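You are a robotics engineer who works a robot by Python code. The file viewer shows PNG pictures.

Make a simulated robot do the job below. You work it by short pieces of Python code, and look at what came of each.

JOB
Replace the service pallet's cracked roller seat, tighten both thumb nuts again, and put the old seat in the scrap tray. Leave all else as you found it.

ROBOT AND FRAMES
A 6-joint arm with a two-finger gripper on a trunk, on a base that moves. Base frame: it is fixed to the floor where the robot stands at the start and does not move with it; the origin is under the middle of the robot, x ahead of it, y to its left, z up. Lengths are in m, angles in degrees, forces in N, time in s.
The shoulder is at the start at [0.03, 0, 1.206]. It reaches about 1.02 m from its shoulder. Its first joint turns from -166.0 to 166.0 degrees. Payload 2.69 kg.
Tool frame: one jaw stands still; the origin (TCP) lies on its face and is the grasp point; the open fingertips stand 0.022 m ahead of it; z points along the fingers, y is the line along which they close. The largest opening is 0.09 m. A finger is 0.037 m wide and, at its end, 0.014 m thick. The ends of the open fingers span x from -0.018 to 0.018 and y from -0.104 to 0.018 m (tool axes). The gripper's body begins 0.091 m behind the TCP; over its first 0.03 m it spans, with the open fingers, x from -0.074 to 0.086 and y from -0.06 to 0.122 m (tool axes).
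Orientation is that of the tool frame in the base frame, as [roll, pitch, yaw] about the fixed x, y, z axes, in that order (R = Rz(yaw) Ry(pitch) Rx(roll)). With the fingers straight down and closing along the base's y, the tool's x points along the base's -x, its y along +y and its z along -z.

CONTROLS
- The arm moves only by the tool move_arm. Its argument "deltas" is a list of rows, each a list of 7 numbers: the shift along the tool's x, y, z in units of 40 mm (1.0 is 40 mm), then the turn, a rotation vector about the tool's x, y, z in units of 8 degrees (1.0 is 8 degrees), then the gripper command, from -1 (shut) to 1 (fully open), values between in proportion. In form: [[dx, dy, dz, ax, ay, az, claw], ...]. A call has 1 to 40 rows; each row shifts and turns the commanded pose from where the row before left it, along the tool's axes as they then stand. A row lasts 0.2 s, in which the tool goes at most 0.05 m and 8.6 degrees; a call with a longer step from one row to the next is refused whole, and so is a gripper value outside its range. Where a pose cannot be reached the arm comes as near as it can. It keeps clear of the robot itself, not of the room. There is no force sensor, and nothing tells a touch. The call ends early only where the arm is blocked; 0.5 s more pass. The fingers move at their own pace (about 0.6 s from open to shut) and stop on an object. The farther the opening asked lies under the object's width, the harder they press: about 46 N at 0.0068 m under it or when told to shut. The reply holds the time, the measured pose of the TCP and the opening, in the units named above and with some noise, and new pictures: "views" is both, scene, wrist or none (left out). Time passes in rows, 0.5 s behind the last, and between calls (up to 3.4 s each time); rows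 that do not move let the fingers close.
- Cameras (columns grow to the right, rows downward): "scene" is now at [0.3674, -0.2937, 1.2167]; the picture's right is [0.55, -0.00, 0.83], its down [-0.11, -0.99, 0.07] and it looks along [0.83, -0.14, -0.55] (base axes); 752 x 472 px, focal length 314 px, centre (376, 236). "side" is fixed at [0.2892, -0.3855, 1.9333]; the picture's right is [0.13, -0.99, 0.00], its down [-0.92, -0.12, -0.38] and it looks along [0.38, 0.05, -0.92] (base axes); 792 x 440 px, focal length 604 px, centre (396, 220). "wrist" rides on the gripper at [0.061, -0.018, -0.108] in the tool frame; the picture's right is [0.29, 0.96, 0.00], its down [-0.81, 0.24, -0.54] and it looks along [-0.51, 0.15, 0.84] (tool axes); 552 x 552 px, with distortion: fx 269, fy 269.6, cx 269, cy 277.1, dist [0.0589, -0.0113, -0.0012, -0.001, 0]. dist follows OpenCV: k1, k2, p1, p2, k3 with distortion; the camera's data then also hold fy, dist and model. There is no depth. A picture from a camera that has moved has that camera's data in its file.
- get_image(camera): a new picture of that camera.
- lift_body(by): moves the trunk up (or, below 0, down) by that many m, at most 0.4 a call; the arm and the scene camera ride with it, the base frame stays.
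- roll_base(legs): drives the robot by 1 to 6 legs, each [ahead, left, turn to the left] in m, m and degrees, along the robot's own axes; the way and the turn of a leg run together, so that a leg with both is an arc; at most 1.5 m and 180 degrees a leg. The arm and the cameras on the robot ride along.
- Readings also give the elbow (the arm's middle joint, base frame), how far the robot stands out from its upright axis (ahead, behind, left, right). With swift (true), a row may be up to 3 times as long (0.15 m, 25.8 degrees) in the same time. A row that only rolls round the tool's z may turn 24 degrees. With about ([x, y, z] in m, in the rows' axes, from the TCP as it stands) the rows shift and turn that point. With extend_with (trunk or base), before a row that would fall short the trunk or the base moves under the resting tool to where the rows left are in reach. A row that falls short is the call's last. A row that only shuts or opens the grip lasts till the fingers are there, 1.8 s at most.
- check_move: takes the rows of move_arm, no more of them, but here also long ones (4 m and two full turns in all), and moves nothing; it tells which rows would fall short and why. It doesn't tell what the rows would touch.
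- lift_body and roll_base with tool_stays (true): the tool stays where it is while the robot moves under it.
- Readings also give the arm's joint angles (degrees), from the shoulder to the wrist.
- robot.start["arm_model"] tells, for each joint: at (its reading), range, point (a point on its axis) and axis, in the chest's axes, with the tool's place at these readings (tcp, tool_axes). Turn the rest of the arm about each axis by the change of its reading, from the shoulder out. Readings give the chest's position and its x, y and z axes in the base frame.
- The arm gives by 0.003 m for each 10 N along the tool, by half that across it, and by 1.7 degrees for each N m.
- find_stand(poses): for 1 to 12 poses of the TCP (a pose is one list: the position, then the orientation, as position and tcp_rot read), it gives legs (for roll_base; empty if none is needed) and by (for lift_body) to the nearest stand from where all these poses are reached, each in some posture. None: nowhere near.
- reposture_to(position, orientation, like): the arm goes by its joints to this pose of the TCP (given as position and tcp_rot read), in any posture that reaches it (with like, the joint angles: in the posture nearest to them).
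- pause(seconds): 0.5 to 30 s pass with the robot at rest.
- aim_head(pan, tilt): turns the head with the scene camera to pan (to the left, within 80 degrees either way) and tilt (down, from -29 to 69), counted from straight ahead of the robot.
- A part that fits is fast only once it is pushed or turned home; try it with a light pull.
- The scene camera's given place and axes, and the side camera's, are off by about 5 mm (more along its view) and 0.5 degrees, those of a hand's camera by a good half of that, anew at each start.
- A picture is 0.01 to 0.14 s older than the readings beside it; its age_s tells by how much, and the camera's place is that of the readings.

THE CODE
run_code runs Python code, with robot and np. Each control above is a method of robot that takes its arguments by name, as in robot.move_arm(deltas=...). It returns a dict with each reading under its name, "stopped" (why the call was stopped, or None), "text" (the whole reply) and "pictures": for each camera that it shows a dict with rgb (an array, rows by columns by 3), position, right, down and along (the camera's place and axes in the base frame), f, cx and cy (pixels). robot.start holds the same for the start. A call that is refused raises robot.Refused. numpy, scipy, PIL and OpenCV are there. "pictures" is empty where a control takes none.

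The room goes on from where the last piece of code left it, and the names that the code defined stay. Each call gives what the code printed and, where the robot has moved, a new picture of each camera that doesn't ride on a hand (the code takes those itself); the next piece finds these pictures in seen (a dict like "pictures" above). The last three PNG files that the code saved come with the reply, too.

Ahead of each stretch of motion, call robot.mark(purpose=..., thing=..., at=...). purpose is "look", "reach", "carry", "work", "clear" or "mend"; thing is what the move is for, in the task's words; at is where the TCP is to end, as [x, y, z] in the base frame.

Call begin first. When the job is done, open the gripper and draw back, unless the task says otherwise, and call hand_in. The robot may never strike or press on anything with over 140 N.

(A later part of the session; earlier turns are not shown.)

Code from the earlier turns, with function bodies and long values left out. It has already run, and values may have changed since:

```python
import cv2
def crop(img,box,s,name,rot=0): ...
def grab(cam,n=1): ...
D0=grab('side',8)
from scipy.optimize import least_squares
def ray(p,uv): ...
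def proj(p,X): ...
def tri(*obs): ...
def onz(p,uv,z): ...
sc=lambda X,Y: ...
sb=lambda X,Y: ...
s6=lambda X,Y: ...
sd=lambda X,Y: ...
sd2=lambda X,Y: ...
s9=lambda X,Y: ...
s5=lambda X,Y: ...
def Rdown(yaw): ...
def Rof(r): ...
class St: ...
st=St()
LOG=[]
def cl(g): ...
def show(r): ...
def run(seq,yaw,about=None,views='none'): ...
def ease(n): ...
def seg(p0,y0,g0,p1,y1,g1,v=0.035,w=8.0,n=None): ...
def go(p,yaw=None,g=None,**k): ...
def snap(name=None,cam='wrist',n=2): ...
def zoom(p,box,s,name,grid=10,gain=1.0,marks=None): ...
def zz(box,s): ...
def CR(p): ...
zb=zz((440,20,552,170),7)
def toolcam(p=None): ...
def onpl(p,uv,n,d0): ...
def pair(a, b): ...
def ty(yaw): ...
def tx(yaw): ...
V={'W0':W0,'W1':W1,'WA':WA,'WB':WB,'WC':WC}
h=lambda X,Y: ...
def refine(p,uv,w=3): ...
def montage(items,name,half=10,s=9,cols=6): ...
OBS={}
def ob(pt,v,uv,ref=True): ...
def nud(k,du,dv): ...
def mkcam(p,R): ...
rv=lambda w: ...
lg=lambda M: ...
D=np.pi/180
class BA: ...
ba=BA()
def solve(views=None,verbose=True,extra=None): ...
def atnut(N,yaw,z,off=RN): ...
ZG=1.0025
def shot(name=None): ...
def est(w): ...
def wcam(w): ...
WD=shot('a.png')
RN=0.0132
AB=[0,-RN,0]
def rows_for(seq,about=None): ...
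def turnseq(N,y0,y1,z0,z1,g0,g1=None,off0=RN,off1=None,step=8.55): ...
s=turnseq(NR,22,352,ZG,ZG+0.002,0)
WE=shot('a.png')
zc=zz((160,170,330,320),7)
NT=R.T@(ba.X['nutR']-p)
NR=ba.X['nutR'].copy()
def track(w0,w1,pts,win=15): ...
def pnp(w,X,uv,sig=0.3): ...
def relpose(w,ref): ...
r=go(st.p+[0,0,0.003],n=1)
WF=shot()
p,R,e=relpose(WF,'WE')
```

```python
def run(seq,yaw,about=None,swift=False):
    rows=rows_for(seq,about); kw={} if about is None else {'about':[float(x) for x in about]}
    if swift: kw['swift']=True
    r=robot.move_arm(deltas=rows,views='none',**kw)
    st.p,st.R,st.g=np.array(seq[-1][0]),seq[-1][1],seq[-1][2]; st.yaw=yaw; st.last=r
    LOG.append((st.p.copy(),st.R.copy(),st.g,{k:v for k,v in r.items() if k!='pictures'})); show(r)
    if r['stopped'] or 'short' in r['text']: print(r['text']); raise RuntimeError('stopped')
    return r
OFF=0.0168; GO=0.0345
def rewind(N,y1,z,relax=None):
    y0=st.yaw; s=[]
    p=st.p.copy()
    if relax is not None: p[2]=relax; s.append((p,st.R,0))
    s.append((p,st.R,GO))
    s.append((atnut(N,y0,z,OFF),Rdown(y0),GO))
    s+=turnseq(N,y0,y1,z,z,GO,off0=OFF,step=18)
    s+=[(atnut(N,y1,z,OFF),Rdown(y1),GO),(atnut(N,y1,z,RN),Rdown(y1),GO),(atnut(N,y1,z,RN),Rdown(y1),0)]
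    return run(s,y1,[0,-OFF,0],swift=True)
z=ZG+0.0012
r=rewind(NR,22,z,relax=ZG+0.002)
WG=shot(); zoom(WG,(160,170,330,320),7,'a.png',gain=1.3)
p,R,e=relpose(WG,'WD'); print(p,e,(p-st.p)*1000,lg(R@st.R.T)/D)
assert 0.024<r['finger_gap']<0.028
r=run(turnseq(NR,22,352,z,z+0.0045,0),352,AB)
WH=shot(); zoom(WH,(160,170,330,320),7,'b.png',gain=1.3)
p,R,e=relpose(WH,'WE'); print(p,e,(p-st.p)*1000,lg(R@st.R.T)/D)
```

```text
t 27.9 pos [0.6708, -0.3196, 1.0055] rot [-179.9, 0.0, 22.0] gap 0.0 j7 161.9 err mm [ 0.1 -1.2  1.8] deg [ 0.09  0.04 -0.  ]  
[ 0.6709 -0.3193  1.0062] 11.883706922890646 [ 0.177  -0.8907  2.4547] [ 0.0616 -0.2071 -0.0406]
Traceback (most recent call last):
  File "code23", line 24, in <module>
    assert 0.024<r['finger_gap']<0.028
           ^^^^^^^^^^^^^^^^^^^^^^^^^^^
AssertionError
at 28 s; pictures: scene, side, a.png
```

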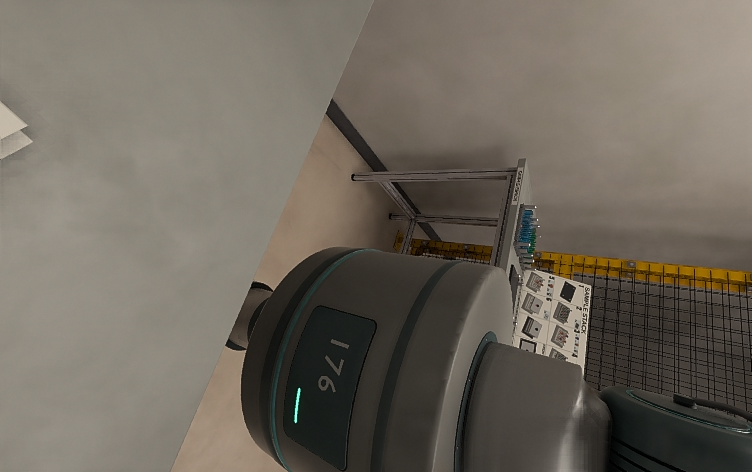

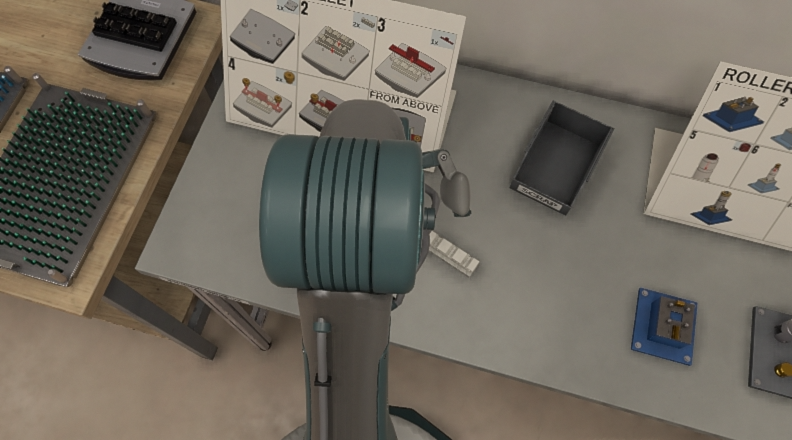

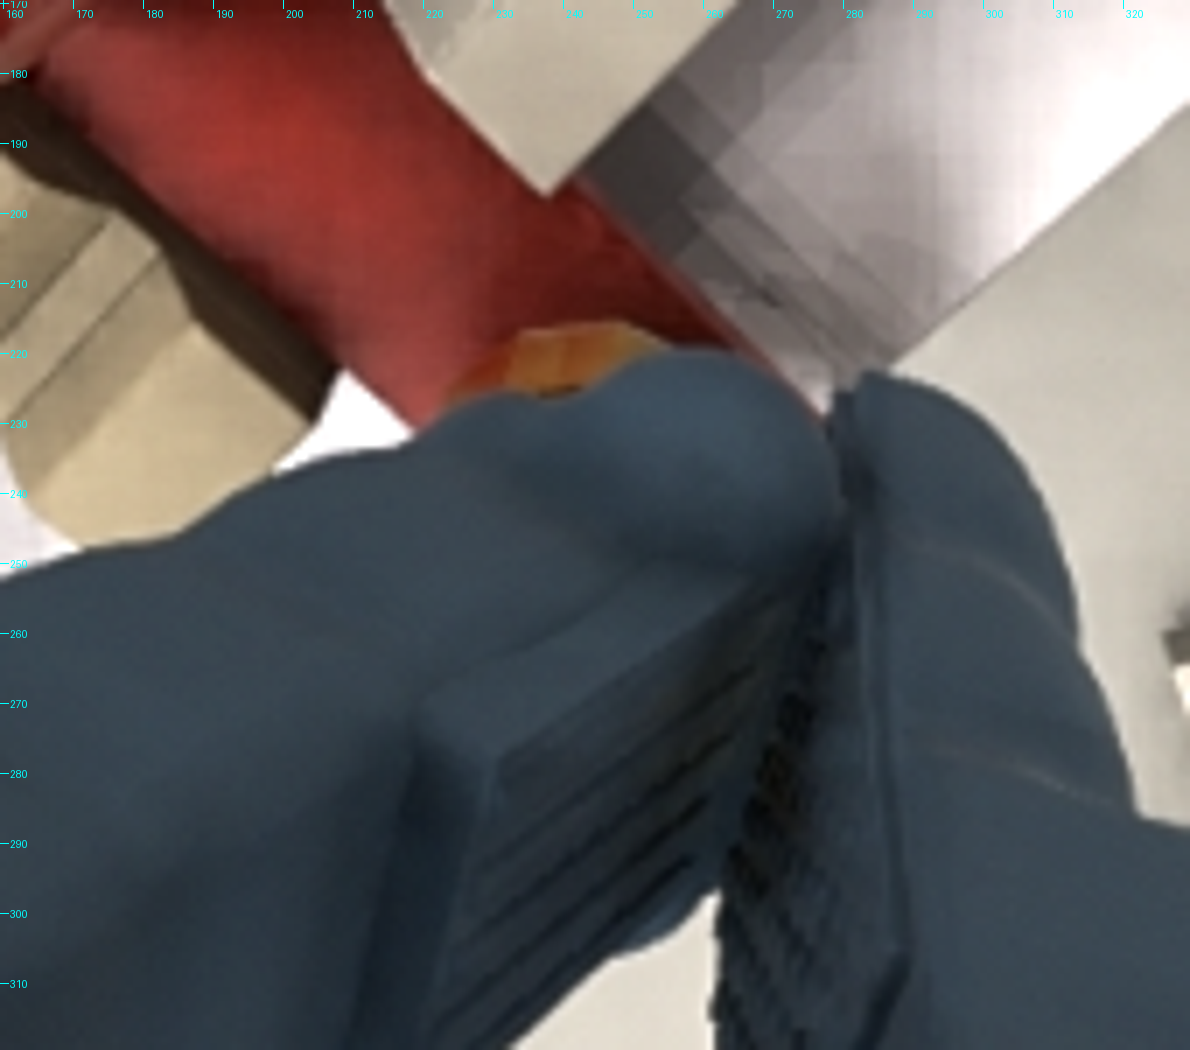

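```python
cs={0:(229.5,278.5),26.4:(184,253),42.2:(157.5,245),70:(102,234.5),90:(47.5,227)}
Pp=np.array([onpl(ba.tool,uv,(1,0,0),0.0138)[1:] for uv in cs.values()]); print(Pp)
s=least_squares(lambda c:np.linalg.norm(Pp-c[:2],axis=1)-c[2],[-0.05,-0.085,0.06]); print(s.x,s.fun)
print(np.degrees(np.arctan2(Pp[:,0]-s.x[0],Pp[:,1]-s.x[1])))
for uv in [(279.5,243),(278,236),(272,226),(260,219.5)]: print([onpl(ba.tool,uv,(1,0,0),x)[1:] for x in (0.0138,0.016,0.0185)])
for uv in [(222,223),(220,214),(212,201),(196,194.5)]: print([onpl(ba.tool,uv,(1,0,0),x)[1:] for x in (0.0138,0.016,0.0185)])
p,R=est(WG); print(p)
for uv in [zc(540,330),zc(620,322)]: print(uv)
for uv in [zc(530,347),zc(625,343)]: print(uv, onz(ba.cam['WD'],uv,NR[2]-0.012))
for dz in (0,0.001,0.002): print(dz,[proj(wcam(WG),onz(ba.cam['WD'],uv,NR[2]-0.012)+[0,0,dz]) for uv in [zc(530,347),zc(625,343)]])
print(proj(wcam(WG),ba.X['far_nr']),zc(546,198))
zoom(WG,(200,190,320,330),8,'a.png',gain=2.5)
```

```text
[[-0.0177 -0.0342]
 [-0.0346 -0.0257]
 [-0.0436 -0.0249]
 [-0.0597 -0.0271]
 [-0.0727 -0.0306]]
[-0.0475 -0.0779  0.0532] [-0.0003  0.0007  0.     -0.0009  0.0005]
[ 34.272   13.8603   4.2225 -13.5179 -28.0915]
[array([0.0009, 0.0039]), array([ 0.    , -0.0011]), array([-0.001 , -0.0067])]
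[array([0.0005, 0.0114]), array([-0.0004,  0.0061]), array([-0.0014,  0.    ])]
[array([-0.0024,  0.022 ]), array([-0.0032,  0.0162]), array([-0.004 ,  0.0096])]
[array([-0.0089,  0.0262]), array([-0.0094,  0.0202]), array([-0.0099,  0.0134])]
[array([-0.0263,  0.0083]), array([-0.026 ,  0.0031]), array([-0.0257, -0.0028])]
[array([-0.0287,  0.0181]), array([-0.0283,  0.0125]), array([-0.0278,  0.0061])]
[array([-0.0351,  0.0326]), array([-0.0344,  0.0263]), array([-0.0336,  0.0192])]
[array([-0.044 ,  0.0351]), array([-0.0429,  0.0288]), array([-0.0416,  0.0215])]
[ 0.6716 -0.3189  1.0061]
(236.64285714285714, 216.64285714285714)
(248.07142857142856, 215.5)
(235.21428571428572, 219.07142857142856) [ 0.6734 -0.2945  0.9788]
(248.78571428571428, 218.5) [ 0.6779 -0.2997  0.9788]
0 [array([234.5204, 217.1521]), array([247.6919, 216.6208])]
0.001 [array([234.318, 217.832]), array([247.5681, 217.2981])]
0.002 [array([234.1131, 218.52  ]), array([247.4427, 217.9836])]
[236.6905 199.2277] (237.5, 197.78571428571428)
at 28 s; pictures: a.png
```

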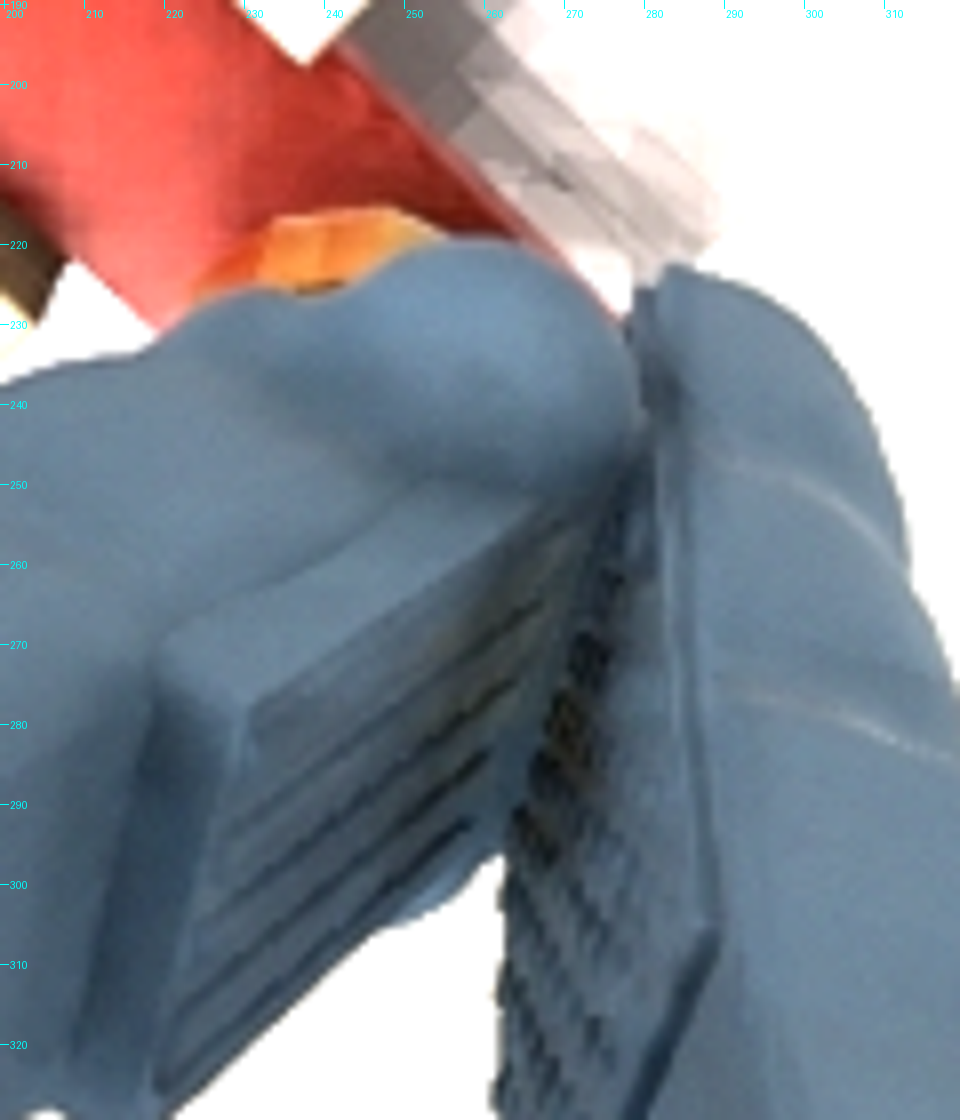

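```python
z=1.0012
robot.mark(purpose='mend',thing='right thumb nut',at=atnut(NR,22,z).tolist())
Rr=Rdown(22)
s=[(st.p,Rr,GO),(atnut(NR,22,z,0.0145),Rr,GO),(atnut(NR,22,z,RN-0.0004),Rr,0.030),(atnut(NR,22,z,RN-0.0004),Rr,0.030),(atnut(NR,22,z,RN-0.0004),Rr,0.021)]
r=run(s,22)
WG2=shot(); zoom(WG2,(160,170,330,320),7,'a.png',gain=1.3)
def relpose(w,ref):
    nm=[k[0] for k in OBS if k[1]==ref and k[0] in ba.X and not k[0].startswith('nut')]
    X=np.array([ba.X[n] for n in nm]); uv0=np.array([OBS[(n,ref)] for n in nm])
    pr=proj(wcam(w),X); u=np.array([refine(w,tuple(a)) for a in pr]); u0=np.array([refine(V[ref],tuple(a)) for a in proj(ba.cam[ref],X)])
    uv=u-u0+proj(ba.cam[ref],X); d=uv-pr; ok=np.linalg.norm(d-np.median(d,0),axis=1)<1.3
    return pnp(w,X[ok],uv[ok])+(int(ok.sum()),)
p,R,e,n=relpose(WG2,'WD'); print(p,e,n,(p-st.p)*1000,lg(R@st.R.T)/D)
print(relpose(WF,'WE'))
def nuthole(w,guess=(243.5,254)):
    a=w['rgb'].astype(float); u0,v0=int(guess[0])-16,int(guess[1])-14
    sub=a[v0:v0+29,u0:u0+33]; g=sub[...,0]+sub[...,1]
    m=(g<(np.percentile(g,10)+np.percentile(g,75))/2).astype(np.uint8)
    n,lab=cv2.connectedComponents(m); k=lab[14,16]; ys,xs=np.nonzero(lab==k)
    return np.array([xs.mean()+u0,ys.mean()+v0]),len(xs)
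for w in (WD,WE,WF,WG2): print(nuthole(w))
print(tri((mkcam(p+R@ba.tt,R@ba.Rt),nuthole(WG2)[0]),({'position':NR+[0,0,1],'along':np.array([0,0,-1.]),'right':np.array([1.,0,0]),'down':np.array([0,-1.,0]),'f':1,'cx':0,'cy':0},(0,0))))
```

```text
t 29.8 pos [0.6707, -0.319, 1.0036] rot [179.5, -0.1, 21.7] gap 0.0264 j7 163.4 err mm [ 0.1 -1.   2.4] deg [-0.43 -0.28 -0.3 ]  
[ 0.6712 -0.3184  1.0034] 0.28488642877228465 6 [ 0.571  -0.3907  2.1973] [-0.4392 -0.2092 -0.1673]
(array([ 0.6654, -0.318 ,  1.0051]), array([[ 0.9903, -0.1385, -0.0075],
       [-0.1386, -0.9903, -0.0122],
       [-0.0057,  0.0131, -0.9999]]), np.float64(0.259393405927066), 6)
(array([243.6023, 253.3012]), 259)
(array([243.5451, 253.127 ]), 244)
(array([243.5122, 253.0488]), 246)
(array([243.4487, 253.346 ]), 263)
(array([ 0.6659, -0.3063,  0.9912]), array([0.0001, 0.0001]))
at 30 s; pictures: scene, side, a.png
```

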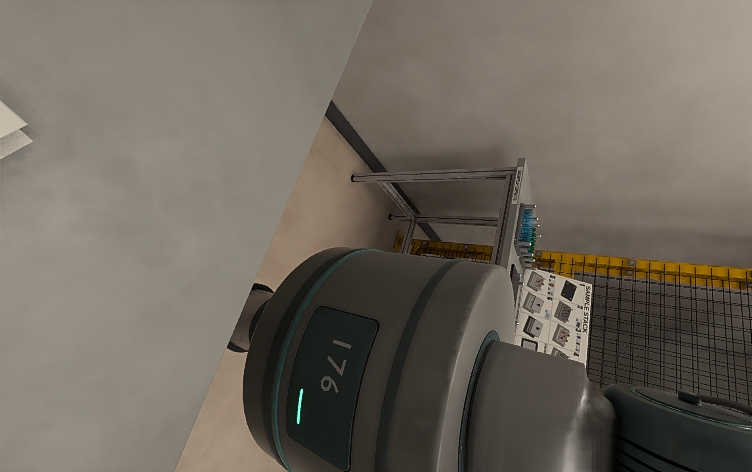

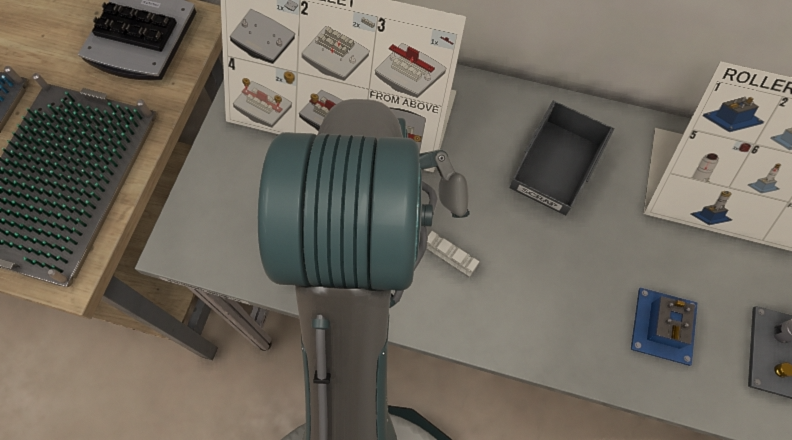

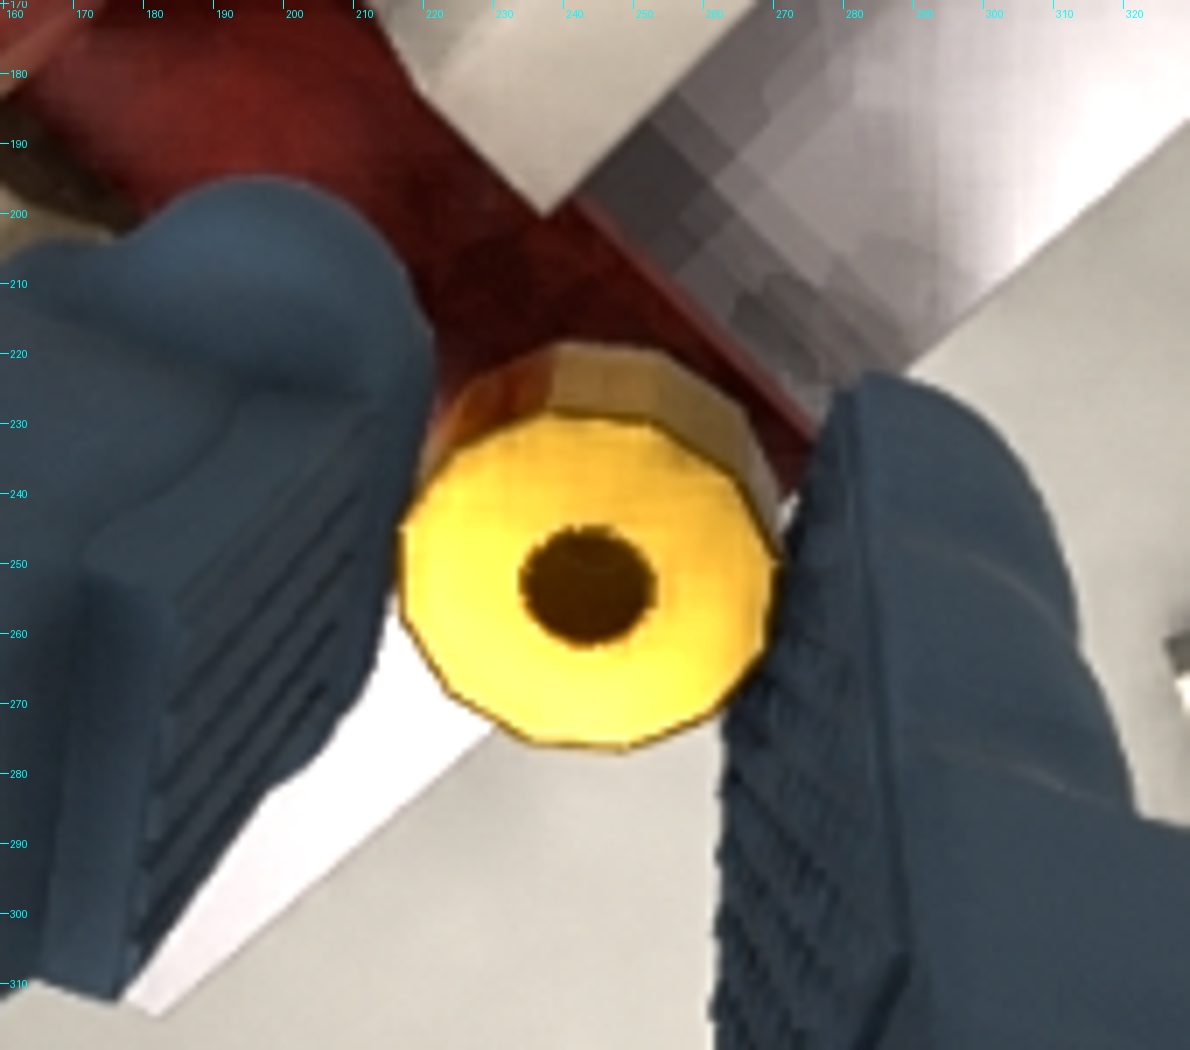

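```python
def flow(w0,w1,pts,win=21):
    out=[]
    for uv in pts:
        u,v=int(round(uv[0])),int(round(uv[1])); hw=win//2
        g0=cv2.cvtColor(w0['rgb'],cv2.COLOR_RGB2GRAY).astype(np.float32); g1=cv2.cvtColor(w1['rgb'],cv2.COLOR_RGB2GRAY).astype(np.float32)
        t=g0[max(v-hw,0):v+hw+1,max(u-hw,0):u+hw+1]; M=np.array([[1,0,max(u-hw,0)],[0,1,max(v-hw,0)]],np.float32); M0=M.copy()
        try:
            c,M=cv2.findTransformECC(t,g1,M,cv2.MOTION_TRANSLATION,(3,60,1e-5),None,1); out.append([*(M-M0)[:,2],c])
        except Exception as e: out.append([np.nan]*3)
    return np.array(out)
ptsE={'pl_fr':(337,48),'pl_nr':(241,329),'bolt':(299,11),'new_fr':(478,273),'new_nr':(454,290),'new_nl':(362,220),'new_fl':(394,190),'farseat':(231,143),'fin':(27,197),'farL':(20,66),'old':(45,238),'barend':(275,219)}
F=flow(WE,WF,ptsE.values())
for k,f in zip(ptsE,F): print(k,f)
ptsD={'pl_fr':(395,131),'pl_nr':(180,313),'bolt':(379,74),'card':(508,103),'new_fr':(388,346),'new_l':(331,263),'far_fr':(274,160),'far_nr':(237,200),'fin':(38,102),'fin2':(143,190),'crack':(135,200),'label':(45,195),'blue':(447,459),'blue2':(514,438)}
F2=flow(WD,WG2,ptsD.values()); F3=flow(WD,WG,ptsD.values())
for k,f,g in zip(ptsD,F2,F3): print(k,f,g)
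for L in LOG: print(L[0],L[3]['position'],L[3]['chest position'],L[3]['chest axes'][2],L[3]['joint angles'],L[3]['trunk travel left (down, up)'])
```

```text
pl_fr [-0.863  -0.5743  0.998 ]
pl_nr [0.9944 0.1816 0.9875]
bolt [0.0962 0.6939 0.9387]
new_fr [-2.0609 -1.1518  0.9966]
new_nr [-1.715  -1.3154  0.9946]
new_nl [-0.6927 -0.2729  0.9916]
new_fl [-1.1759 -0.0673  0.9898]
farseat [-0.2049  0.2504  0.988 ]
fin [1.4381 1.0619 0.9938]
farL [1.0735 2.3829 0.9904]
old [1.6481 0.7868 0.9945]
barend [0.1726 0.0857 0.9966]
pl_fr [-2.1734 -1.5539  0.995 ] [-4.0981 -2.4408  0.9958]
pl_nr [-0.0384 -0.0419  0.9944] [6.7906 4.6101 0.7447]
bolt [-2.3986  0.3916  0.9416] [-3.7795  1.457   0.9554]
card [-4.3329  0.5647  0.9937] [-6.5054  1.2782  0.9944]
new_fr [-1.1905 -0.9548  0.996 ] [-2.1804 -1.9599  0.9946]
new_l [-1.4674 -0.3902  0.9911] [-1.9096 -1.5488  0.9859]
far_fr [-1.0871 -0.4264  0.9813] [-1.542  -2.6604  0.974 ]
far_nr [-0.4691 -0.5309  0.9975] [-0.5319 -3.3506  0.9825]
fin [1.835  2.7857 0.9871] [nan nan nan]
fin2 [0.574  0.4899 0.9888] [ 2.6539 -2.7782  0.9058]
crack [0.832  0.5776 0.9931] [ 3.3058 -2.4738  0.9714]
label [2.0611 1.7511 0.9938] [nan nan nan]
blue [-0.479  -1.2948  0.9911] [-0.6527 -0.3117  0.9915]
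blue2 [-0.863  -1.44    0.9844] [-0.7859 -0.1866  0.9888]
[ 0.615 -0.46   1.085] [0.6134, -0.4606, 1.085] [0.1901, -0.3513, 1.2066] [0.0021, -0.0005, 1.0] [15.8, 14.2, 0.0, 126.5, 0.2, 39.0, 39.4] [-0.275, 0.265]
[ 0.665 -0.335  1.06 ] [0.6638, -0.3326, 1.0621] [0.1921, -0.3503, 1.2062] [0.0025, 0.0001, 1.0] [-2.2, 20.7, 0.0, 121.0, -0.1, 38.3, 112.4] [-0.275, 0.265]
[ 0.6726 -0.324   1.03  ] [0.67, -0.3218, 1.0327] [0.1924, -0.3502, 1.2062] [0.0027, 0.0002, 1.0] [-3.5, 24.6, 0.0, 121.1, 0.0, 34.0, 161.8] [-0.275, 0.265]
[ 0.6706 -0.318   1.0025] [0.6706, -0.3181, 1.0022] [0.1925, -0.3503, 1.2062] [0.0028, 0.0001, 1.0] [-4.1, 28.2, 0.0, 121.5, -0.7, 30.0, 163.0] [-0.275, 0.265]
[ 0.6639 -0.3192  1.0045] [0.6633, -0.3188, 1.0041] [0.1918, -0.3503, 1.2049] [0.003, 0.0002, 1.0] [-4.0, 27.6, 0.0, 122.4, -0.6, 30.2, -167.5] [-0.275, 0.265]
[ 0.6639 -0.3192  1.0075] [0.6656, -0.3191, 1.0048] [0.193, -0.3505, 1.206] [0.0035, 0.0003, 1.0] [-4.2, 27.5, 0.0, 122.2, -1.2, 30.6, -166.6] [-0.275, 0.265]
[ 0.6707 -0.3184  1.0037] [0.6708, -0.3196, 1.0055] [0.1924, -0.3507, 1.2059] [0.003, -0.0003, 1.0] [-3.8, 27.7, 0.0, 121.3, 0.2, 30.7, 161.9] [-0.275, 0.265]
[ 0.6706 -0.318   1.0012] [0.6707, -0.319, 1.0036] [0.1924, -0.3508, 1.206] [0.003, -0.0004, 1.0] [-4.2, 28.1, 0.0, 121.4, -0.9, 30.2, 163.4] [-0.275, 0.265]
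at 30 s; pictures: none, as the robot has not moved
```

```python
def relfit(ref,pts,zs,F,use=None):
    c=ba.cam[ref]; p0,R0=ba.poses[ref]
    ks=[i for i,k in enumerate(pts) if np.isfinite(F[i,0]) and F[i,2]>0.95 and (use is None or k in use)]
    uv=np.array(list(pts.values()),float)[ks]; X=np.array([onz(c,u,zs[i]) for u,i in zip(uv,ks)]); t=uv+F[ks,:2]
    def f(x):
        p,R=p0+x[:3],rv(x[3:])@R0
        return (proj(mkcam(p+R@ba.tt,R@ba.Rt),X)-t).ravel()
    s=least_squares(f,np.zeros(6),x_scale=0.001,loss='soft_l1',f_scale=0.15)
    p,R=p0+s.x[:3],rv(s.x[3:])@R0
    print('d mm',(s.x[:3]*1000).round(2),'deg',(s.x[3:]/D).round(2),'nut d',((p+R@NT-p0-R0@NT)*1000).round(2),'res',s.fun.round(2))
zE=[0.9505,0.9505,0.91,0.924,0.924,0.915,0.912,0.96,1.0,0.96,0.977,0.968]
relfit('WE',ptsE,zE,F)
zD=[0.9505,0.9505,0.91,0.9026,0.924,0.915,0.968,0.977,1.001,1.001,0.977,0.9505,0.91,0.91]
relfit('WD',ptsD,zD,F2); relfit('WD',ptsD,zD,F3)
```

```text
d mm [0.21 0.43 0.85] deg [-0.36 -0.15 -0.12] nut d [0.26 0.35 0.77] res [-0.13  1.85 -0.64 -0.31  0.43 -0.06  0.44  0.14 -0.12 -0.03 -0.05 -0.18  0.42  0.39  0.47 -0.   -0.05 -0.59 -0.63  0.15 -0.   -0.12]
d mm [0.46 0.04 1.39] deg [-0.1  -0.28 -0.16] nut d [0.55 0.04 1.35] res [-0.64  2.04  0.14 -0.01  0.07 -0.07  0.27 -0.06  0.41 -0.   -0.07  0.92 -0.1   0.69  0.31 -0.6   0.07  0.   -0.41  0.   -1.26 -0.63  0.17  0.09
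 -0.05 -0.25]
d mm [-0.  -0.9  4.3] deg [ 0.43 -0.35  0.02] nut d [ 0.06 -0.82  4.37] res [-0.49  1.64 -0.01  0.05  0.03 -0.34  0.4  -0.03  0.33 -0.34  0.12  0.49  0.07 -0.   -0.95 -1.01  0.04  0.36 -0.21 -0.08]
at 30 s; pictures: none, as the robot has not moved
```

```python
montage([(n+' '+k,w,ptsD[k]) for k in ('pl_fr','far_nr','bolt','label') for n,w in (('D',WD),('G',WG),('G2',WG2))]+[(n+' '+k,w,ptsE[k]) for k in ('pl_fr','bolt','pl_nr') for n,w in (('E',WE),('F',WF))],'a.png',half=12,s=8,cols=6)
```

```text
at 30 s; pictures: a.png
```

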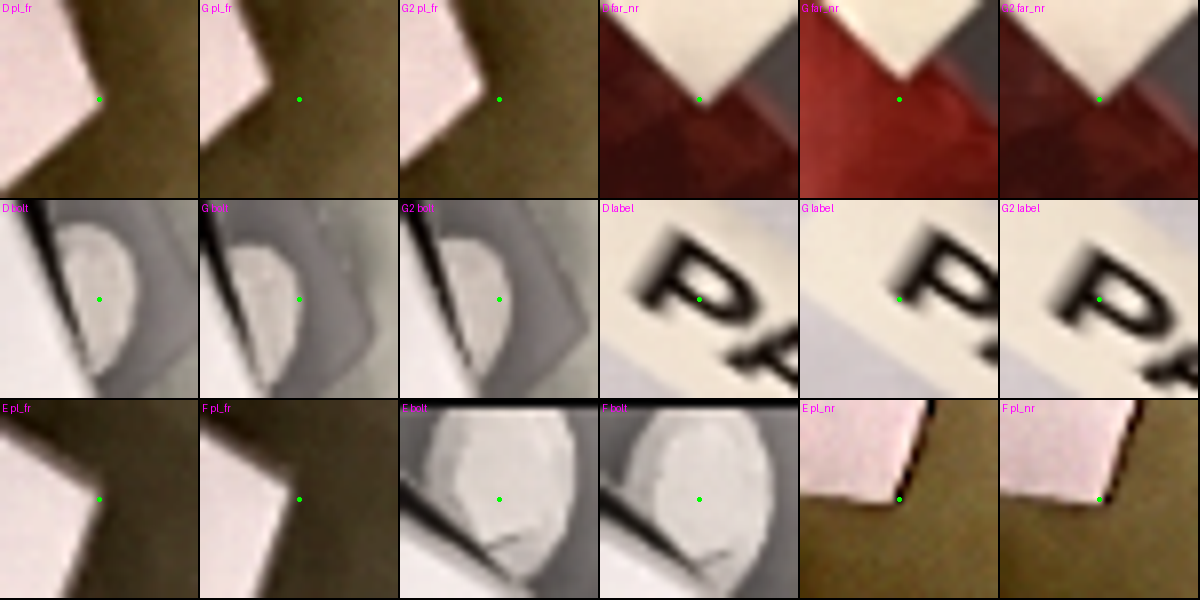

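```python
def fitcam(ref,w,pz,prior=None):
    c=ba.cam[ref]; p0,R0=ba.poses[ref]
    uv=np.array([a[:2] for a in pz],float); X=np.array([onz(c,a[:2],a[2]) for a in pz])
    F=flow(V[ref],w,uv,15); ok=np.isfinite(F[:,0])&(F[:,2]>0.93); t=(uv+F[:,:2])[ok]; X=X[ok]
    def f(x):
        p,R=p0+x[:3],rv(x[3:])@R0
        return (proj(mkcam(p+R@ba.tt,R@ba.Rt),X)-t).ravel()
    s=least_squares(f,np.zeros(6),x_scale=0.001,loss='soft_l1',f_scale=0.2)
    sd_=np.sqrt(np.diag(np.linalg.inv(s.jac.T@s.jac)))*0.15
    print(ok.sum(),'d mm',(s.x[:3]*1000).round(2),'+-',(sd_[:3]*1000).round(2),'deg',(s.x[3:]/D).round(2),'+-',(sd_[3:]/D).round(2),'rms',np.sqrt(np.mean(s.fun**2)).round(2))
    return p0+s.x[:3],rv(s.x[3:])@R0
tabD=[(508,103,.9026),(514,87,.912),(388,346,.924),(329,262,.909),(363,249,.90),(366,265,.924),(348,285,.924),(372,331,.924),(447,459,.91),(514,438,.91),(436,453,.906),(539,459,.906),(392,76,.906),(531,30,.935)]
palD=[(395,131,.9505),(278,152,.96),(271,167,.977),(237,200,.977),(38,102,1.001),(47,77,1.001),(143,192,1.001),(133,197,.977),(45,195,.9505),(72,211,.9505),(95,232,.9505),(180,313,.9505),(24,193,.9505),(88,38,.977)]
tabE=[(478,273,.924),(454,290,.924),(359,220,.909),(394,186,.909),(397,201,.924),(373,222,.924),(437,276,.924),(461,259,.924),(300,10,.91)]
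palE=[(337,48,.9505),(241,329,.9505),(232,143,.96),(27,197,1.001),(29,218,1.001),(20,64,.96),(7,237,.977),(48,240,.977),(275,219,.968),(110,124,.972),(183,146,.972)]
for nm,w in (('G',WG),('G2',WG2)):
    print(nm); a=fitcam('WD',w,tabD); b=fitcam('WD',w,palD); print('  est',(est(w)[0]-ba.poses['WD'][0])*1000,lg(est(w)[1]@ba.poses['WD'][1].T)/D)
    Rp=a[1]@b[1].T
    for q in (NR,[0.678,-0.238,0.951],[0.69,-0.17,0.99]): print('  pallet pt moved',(Rp@(q-b[0])+a[0]-q)*1000)
    print('  pallet rot',lg(Rp)/D)
print('F'); a=fitcam('WE',WF,tabE); b=fitcam('WE',WF,palE); Rp=a[1]@b[1].T; print(lg(Rp)/D,(Rp@(NR-b[0])+a[0]-NR)*1000)
D2=grab('side',6)
pp=[(273,254),(308,164),(398,186),(279,276),(360,298),(320,255),(424,241),(434,170),(296,200)]
print(flow(D0,D2,pp,15))
```

```text
G
12 d mm [ 0.88 -0.97  4.45] +- [0.13 0.07 0.16] deg [ 0.48 -0.1  -0.05] +- [0.03 0.06 0.02] rms 0.19
5 d mm [ 0.12 -0.75  4.66] +- [0.15 0.12 0.18] deg [ 0.51  0.2  -0.55] +- [0.11 0.15 0.05] rms 0.16
  est [ 1.0192 -0.4789  4.2844] [ 0.4988 -0.0116 -0.0316]
  pallet pt moved [ 0.7307 -0.2776 -0.2482]
  pallet pt moved [ 0.3544 -0.1948 -0.2199]
  pallet pt moved [-0.4428 -0.0739 -0.1938]
  pallet rot [-0.0303 -0.3068  0.4952]
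G2
12 d mm [ 0.81 -0.15  1.48] +- [0.13 0.07 0.16] deg [-0.07 -0.17 -0.17] +- [0.03 0.06 0.02] rms 0.13
13 d mm [ 0.02 -0.01  1.34] +- [0.04 0.04 0.07] deg [-0.04 -0.1  -0.57] +- [0.04 0.04 0.02] rms 0.28
  est [0.7339 0.1322 1.2472] [-0.0591 -0.1036 -0.2289]
  pallet pt moved [ 0.7175 -0.1756  0.1318]
  pallet pt moved [ 0.2882 -0.1157  0.105 ]
  pallet pt moved [-0.2495 -0.0076  0.078 ]
  pallet rot [-0.0364 -0.0794  0.4071]
F
8 d mm [0.96 0.64 1.51] +- [0.47 0.25 0.83] deg [-0.29  0.23 -0.07] +- [0.22 0.27 0.06] rms 0.09
11 d mm [-0.06 -0.11  0.05] +- [0.06 0.06 0.08] deg [ 0.33 -0.05 -0.39] +- [0.05 0.05 0.02] rms 0.12
[-0.6144  0.2811  0.3168] [0.881  0.6188 1.3092]
[[ -1.1691   6.9687   0.4793]
 [  2.6241  -4.073    0.3762]
 [     nan      nan      nan]
 [-11.2015  -1.4687   0.6488]
 [ 11.8318   2.6678   0.4163]
 [     nan      nan      nan]
 [  0.4467   0.0204   0.798 ]
 [ -0.3419   4.538    0.5239]
 [     nan      nan      nan]]
at 30 s; pictures: none, as the robot has not moved
```

```python
print('bar top far',tri((ba.cam['WA'],zb(183,875)),(ba.cam['WC'],zc(801,320)),(ba.cam['WE'],zc(808,352))))
print('bar bot far',tri((ba.cam['WA'],zb(150,872)),(ba.cam['WE'],zc(810,328))))
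NR0=NR.copy(); NR=NR+[0.0005,-0.0001,0]
robot.mark(purpose='work',thing='right thumb nut',at=atnut(NR,352,z+0.0025).tolist())
r=run(turnseq(NR,22,352,z,z+0.0027,0.020),352,AB)
WH=shot(); zoom(WH,(160,170,330,320),7,'b.png',gain=1.3)
def cmpE(w):
    a=fitcam('WE',w,tabE); b=fitcam('WE',w,palE); e=est(w)
    print('est',e[0],'est-cmd',(e[0]-st.p)*1000,lg(e[1]@st.R.T)/D,'hole',nuthole(w))
    print('nut rel. pallet, vs WE',(b[0]+b[1]@NT-ba.poses['WE'][0]-ba.poses['WE'][1]@NT)*1000)
cmpE(WH)
```

```text
bar top far (array([ 0.6757, -0.3213,  0.9667]), array([0.0001, 0.0003, 0.0003]))
bar bot far (array([ 0.6759, -0.3214,  0.9611]), array([0.0002, 0.0002]))
t 37.9 pos [0.6638, -0.32, 1.004] rot [179.7, 0.2, -8.3] gap 0.0264 j7 -167.3 err mm [-0.7 -0.7  0.1] deg [-0.27  0.24 -0.3 ]  
9 d mm [ 0.8  -0.22  1.32] +- [0.44 0.23 0.34] deg [ 0.14  0.07 -0.5 ] +- [0.15 0.24 0.04] rms 0.06
11 d mm [ 0.17 -0.2   1.29] +- [0.07 0.07 0.11] deg [ 0.18 -0.18 -0.73] +- [0.07 0.07 0.03] rms 0.19
est [ 0.6651 -0.3192  1.004 ] est-cmd [0.61   0.0997 0.0549] [-0.2247  0.2638 -0.292 ] hole (array([243.4274, 253.5726]), 248)
nut rel. pallet, vs WE [ 0.3714 -0.1888  1.3425]
at 38 s; pictures: scene, side, b.png
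```

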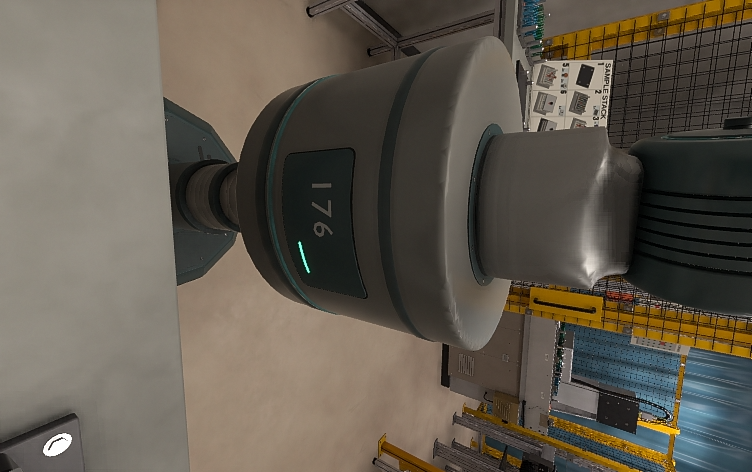

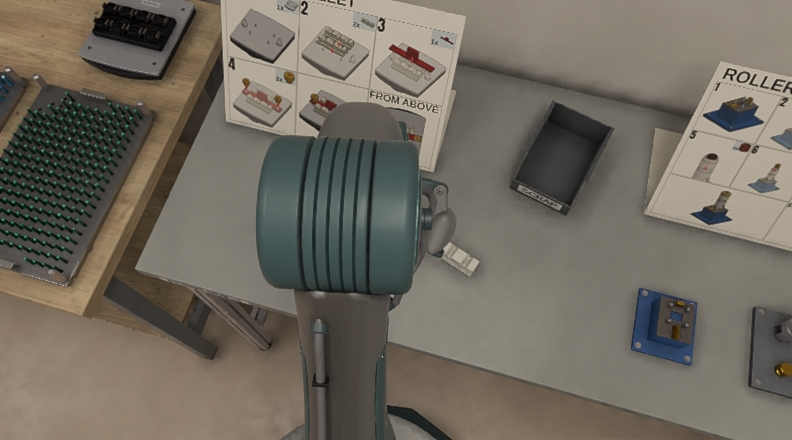

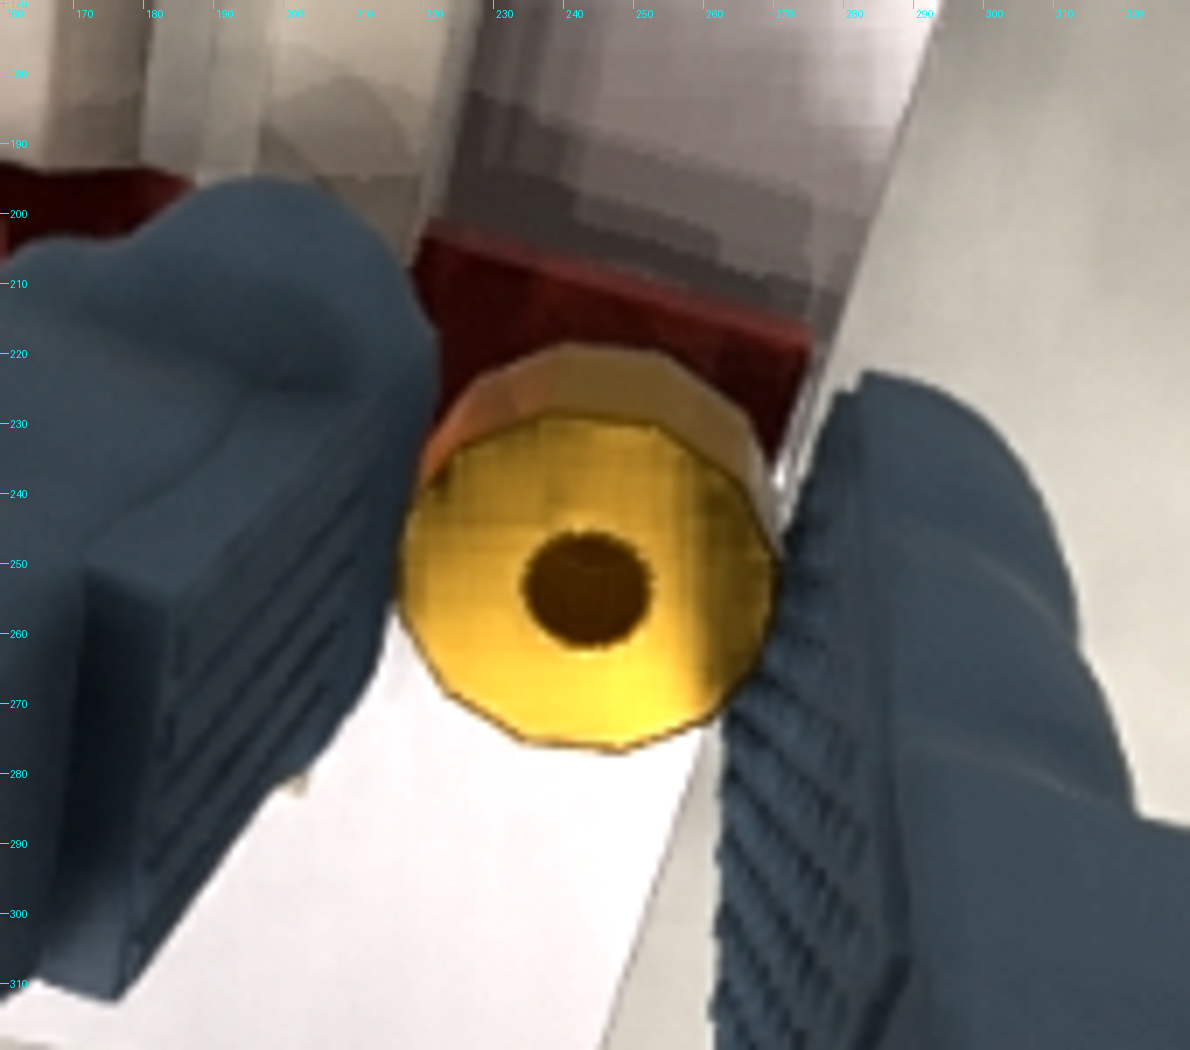

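```python
r=go(st.p+[0,0,0.0025],n=1)
WI=shot(); cmpE(WI)
```

```text
t 38.3 pos [0.6638, -0.3199, 1.0041] rot [179.7, 0.1, -8.4] gap 0.0264 j7 -167.0 err mm [-0.7 -0.6 -2.3] deg [-0.28  0.14 -0.4 ]  
8 d mm [ 0.86 -0.24  1.58] +- [0.44 0.24 0.82] deg [ 0.17  0.05 -0.52] +- [0.21 0.26 0.06] rms 0.06
11 d mm [ 0.15 -0.17  1.28] +- [0.07 0.07 0.11] deg [ 0.17 -0.24 -0.75] +- [0.07 0.06 0.02] rms 0.2
est [ 0.665  -0.3191  1.0041] est-cmd [ 0.5859  0.2085 -2.2871] [-0.2846  0.209  -0.3867] hole (array([243.3927, 253.587 ]), 247)
nut rel. pallet, vs WE [ 0.3611 -0.1651  1.3277]
at 38 s; pictures: scene, side
```

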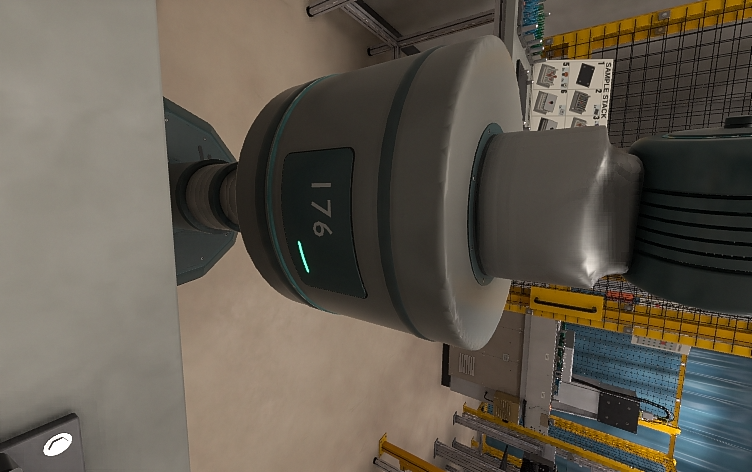

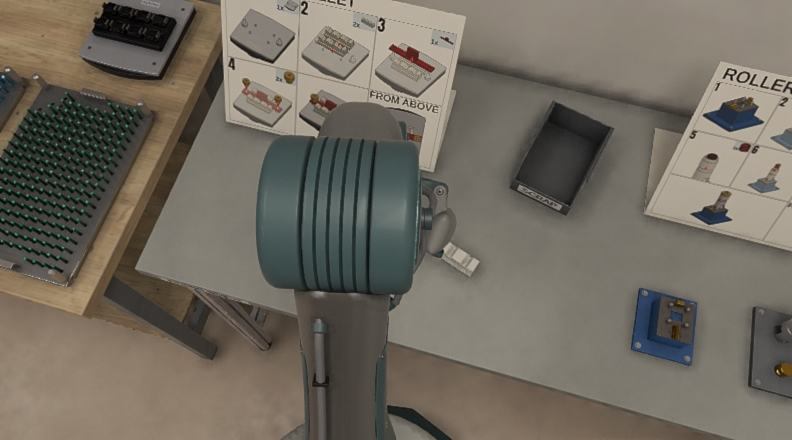

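```python
def rewind(N,y1,zs,z,relax=None):
    y0=st.yaw; s=[]
    p=st.p.copy()
    if relax is not None: p[2]=relax; s.append((p,st.R,st.g))
    s.append((p,st.R,GO))
    s.append((atnut(N,y0,zs,OFF),Rdown(y0),GO))
    s+=turnseq(N,y0,y1,zs,zs,GO,off0=OFF,step=18)
    s+=[(atnut(N,y1,z,0.0145),Rdown(y1),GO),(atnut(N,y1,z,RN-0.0003),Rdown(y1),0.030)]
    return run(s,y1,[0,-OFF,0],swift=True)
z=1.0015
r=rewind(NR,22,1.0035,z,relax=1.004)
WJ=shot(); zoom(WJ,(160,170,330,320),7,'a.png',gain=1.3)
a=fitcam('WD',WJ,tabD); b=fitcam('WD',WJ,palD); print(a[0],(a[0]-st.p)*1000,est(WJ)[0],nuthole(WJ))
```

```text
t 44.1 pos [0.6724, -0.3188, 1.0047] rot [-179.8, -0.2, 21.9] gap 0.0293 j7 161.7 err mm [ 1.3 -0.6  3.2] deg [ 0.26 -0.11 -0.1 ]  
12 d mm [ 1.16 -0.54  3.29] +- [0.14 0.08 0.16] deg [ 0.58 -0.07 -0.03] +- [0.03 0.06 0.02] rms 0.4
9 d mm [ 0.43 -0.45  3.07] +- [0.05 0.05 0.09] deg [ 0.62 -0.01 -0.49] +- [0.06 0.05 0.03] rms 1.54
[ 0.6717 -0.319   1.0051] [ 0.5709 -0.7615  3.6045] [ 0.6723 -0.3191  1.0046] (array([242.4397, 252.8016]), 257)
at 44 s; pictures: scene, side, a.png
```

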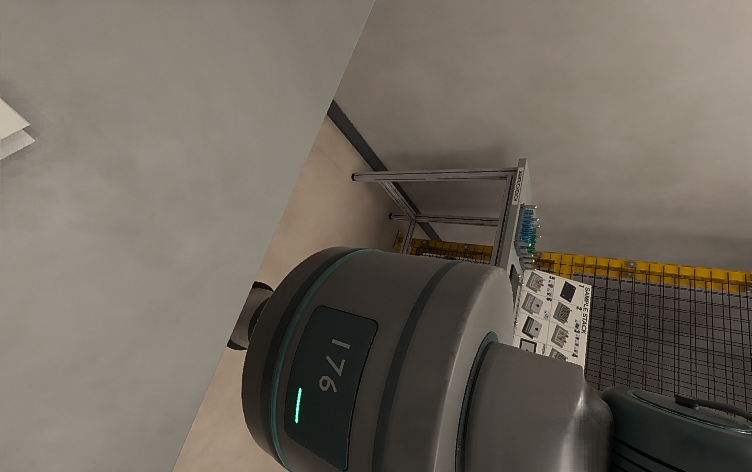

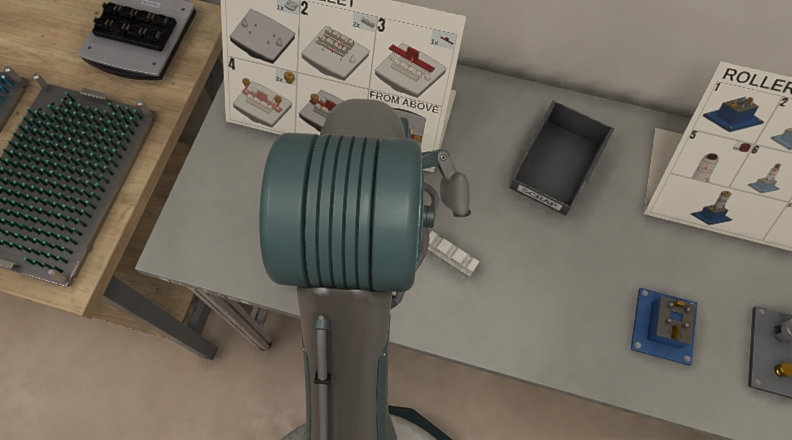

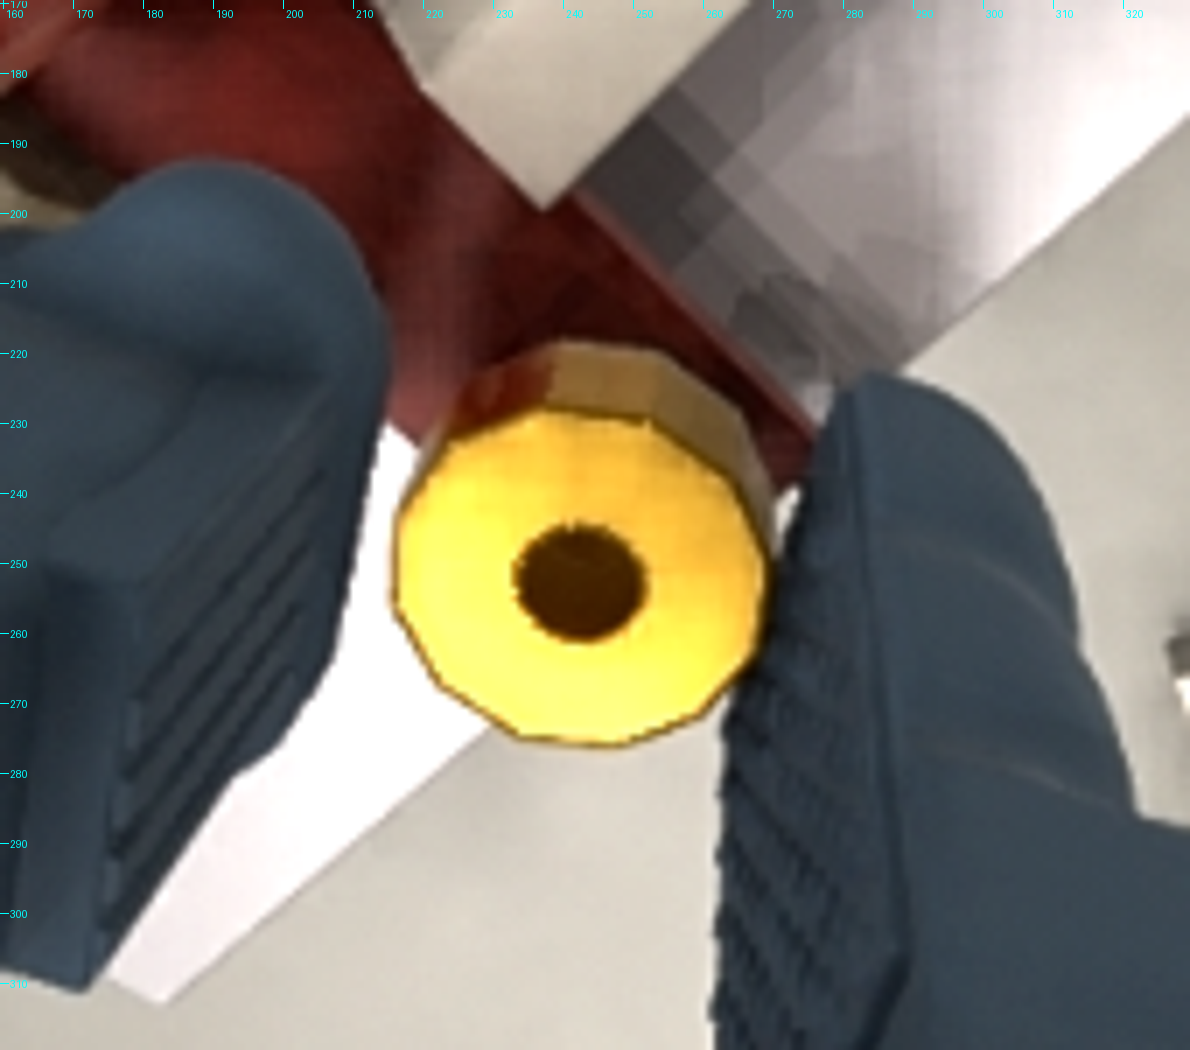

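```python
WJ2=shot()
a=fitcam('WD',WJ2,tabD); print(a[0],(a[0]-st.p)*1000,nuthole(WJ2),WJ['position'],WJ2['position'],WJ['age_s'],WJ2['age_s'])
for L in LOG: print(L[3]['time_s'],L[0],L[3]['joint angles'])
print(st.last['text'])
AM=robot.start['arm_model']
def fk(j,r):
    p=np.array(AM['tcp']);R=np.array(AM['tool_axes']).T
    for i in range(6,-1,-1):
        ax=np.array(AM['axis'][i])
        if np.linalg.norm(ax)<.5: continue
        Q=rv(ax/np.linalg.norm(ax)*(j[i]-AM['at'][i])*D); p=Q@(p-AM['point'][i])+AM['point'][i]; R=Q@R
    C=np.array(r['chest axes']).T
    return C@p+[0.1922,-0.3504,1.206]
for L in LOG: print((fk(L[3]['joint angles'],L[3])-L[0])*1000,(np.array(L[3]['position'])-L[0])*1000)
```

```text
12 d mm [ 1.17 -0.55  3.31] +- [0.14 0.08 0.16] deg [ 0.58 -0.07 -0.03] +- [0.03 0.06 0.02] rms 0.41
[ 0.6717 -0.319   1.0051] [ 0.5789 -0.7661  3.624 ] (array([242.4414, 252.8359]), 256) [ 0.7228 -0.28    1.112 ] [ 0.7228 -0.28    1.112 ] 0.041 0.041
6.6 [ 0.615 -0.46   1.085] [15.8, 14.2, 0.0, 126.5, 0.2, 39.0, 39.4]
8.9 [ 0.665 -0.335  1.06 ] [-2.2, 20.7, 0.0, 121.0, -0.1, 38.3, 112.4]
10.9 [ 0.6726 -0.324   1.03  ] [-3.5, 24.6, 0.0, 121.1, 0.0, 34.0, 161.8]
13.1 [ 0.6706 -0.318   1.0025] [-4.1, 28.2, 0.0, 121.5, -0.7, 30.0, 163.0]
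21.4 [ 0.6639 -0.3192  1.0045] [-4.0, 27.6, 0.0, 122.4, -0.6, 30.2, -167.5]
21.9 [ 0.6639 -0.3192  1.0075] [-4.2, 27.5, 0.0, 122.2, -1.2, 30.6, -166.6]
27.9 [ 0.6707 -0.3184  1.0037] [-3.8, 27.7, 0.0, 121.3, 0.2, 30.7, 161.9]
29.8 [ 0.6706 -0.318   1.0012] [-4.2, 28.1, 0.0, 121.4, -0.9, 30.2, 163.4]
37.9 [ 0.6645 -0.3193  1.0039] [-3.9, 27.5, 0.0, 122.3, -0.4, 30.3, -167.3]
38.3 [ 0.6645 -0.3193  1.0064] [-4.0, 27.3, 0.0, 122.5, -0.6, 30.2, -167.0]
44.1 [ 0.6711 -0.3182  1.0015] [-3.8, 27.9, 0.0, 121.3, 0.4, 30.6, 161.7]
time_s: 44.1
position: [0.6724, -0.3188, 1.0047]
tcp_rot: [-179.8, -0.2, 21.9]
finger_gap: 0.0293
joint angles: [-3.8, 27.9, 0.0, 121.3, 0.4, 30.6, 161.7]
elbow: [0.4416, -0.3369, 1.5471]
joints allow a turn about the tool's z of: [10.0, -330.0]
trunk travel left (down, up): [-0.275, 0.265]
robot x, y, heading: [0.19, -0.3544, -0.0]
stands out: [0.558, 0.27, 0.27, 0.27]
chest position: [0.1929, -0.3508, 1.2052]
chest axes: [[1.0, 0.003, -0.0031], [-0.003, 1.0, 0.0002], [0.0031, -0.0002, 1.0]]
head pan, tilt: [-56.5, 7.9]
[-2.8721  2.7443  2.4435] [-1.6 -0.6  0. ]
[-1.8252  4.8391  4.336 ] [-1.2  2.4  2.1]
[-3.8381  4.4834  3.3981] [-2.6429  2.1893  2.7   ]
[-0.9276  1.8014  0.9937] [ 0.0289 -0.0841 -0.3   ]
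[-1.4993  1.8912  0.0941] [-0.6391  0.4195 -0.4   ]
[-1.0136  2.1851 -1.5816] [ 1.6609  0.1195 -2.7   ]
[-0.38    1.7433  4.4186] [ 0.0571 -1.2017  1.8   ]
[-0.5396  2.2628  3.395 ] [ 0.1069 -0.9726  2.4   ]
[-1.1001  1.6897  1.8982] [-0.6611 -0.669   0.1   ]
[-2.0345  2.0145 -0.1525] [-0.6611 -0.569  -2.3   ]
[-1.0942  1.9443  4.9944] [ 1.2694 -0.5799  3.2   ]
at 44 s; pictures: none, as the robot has not moved
```

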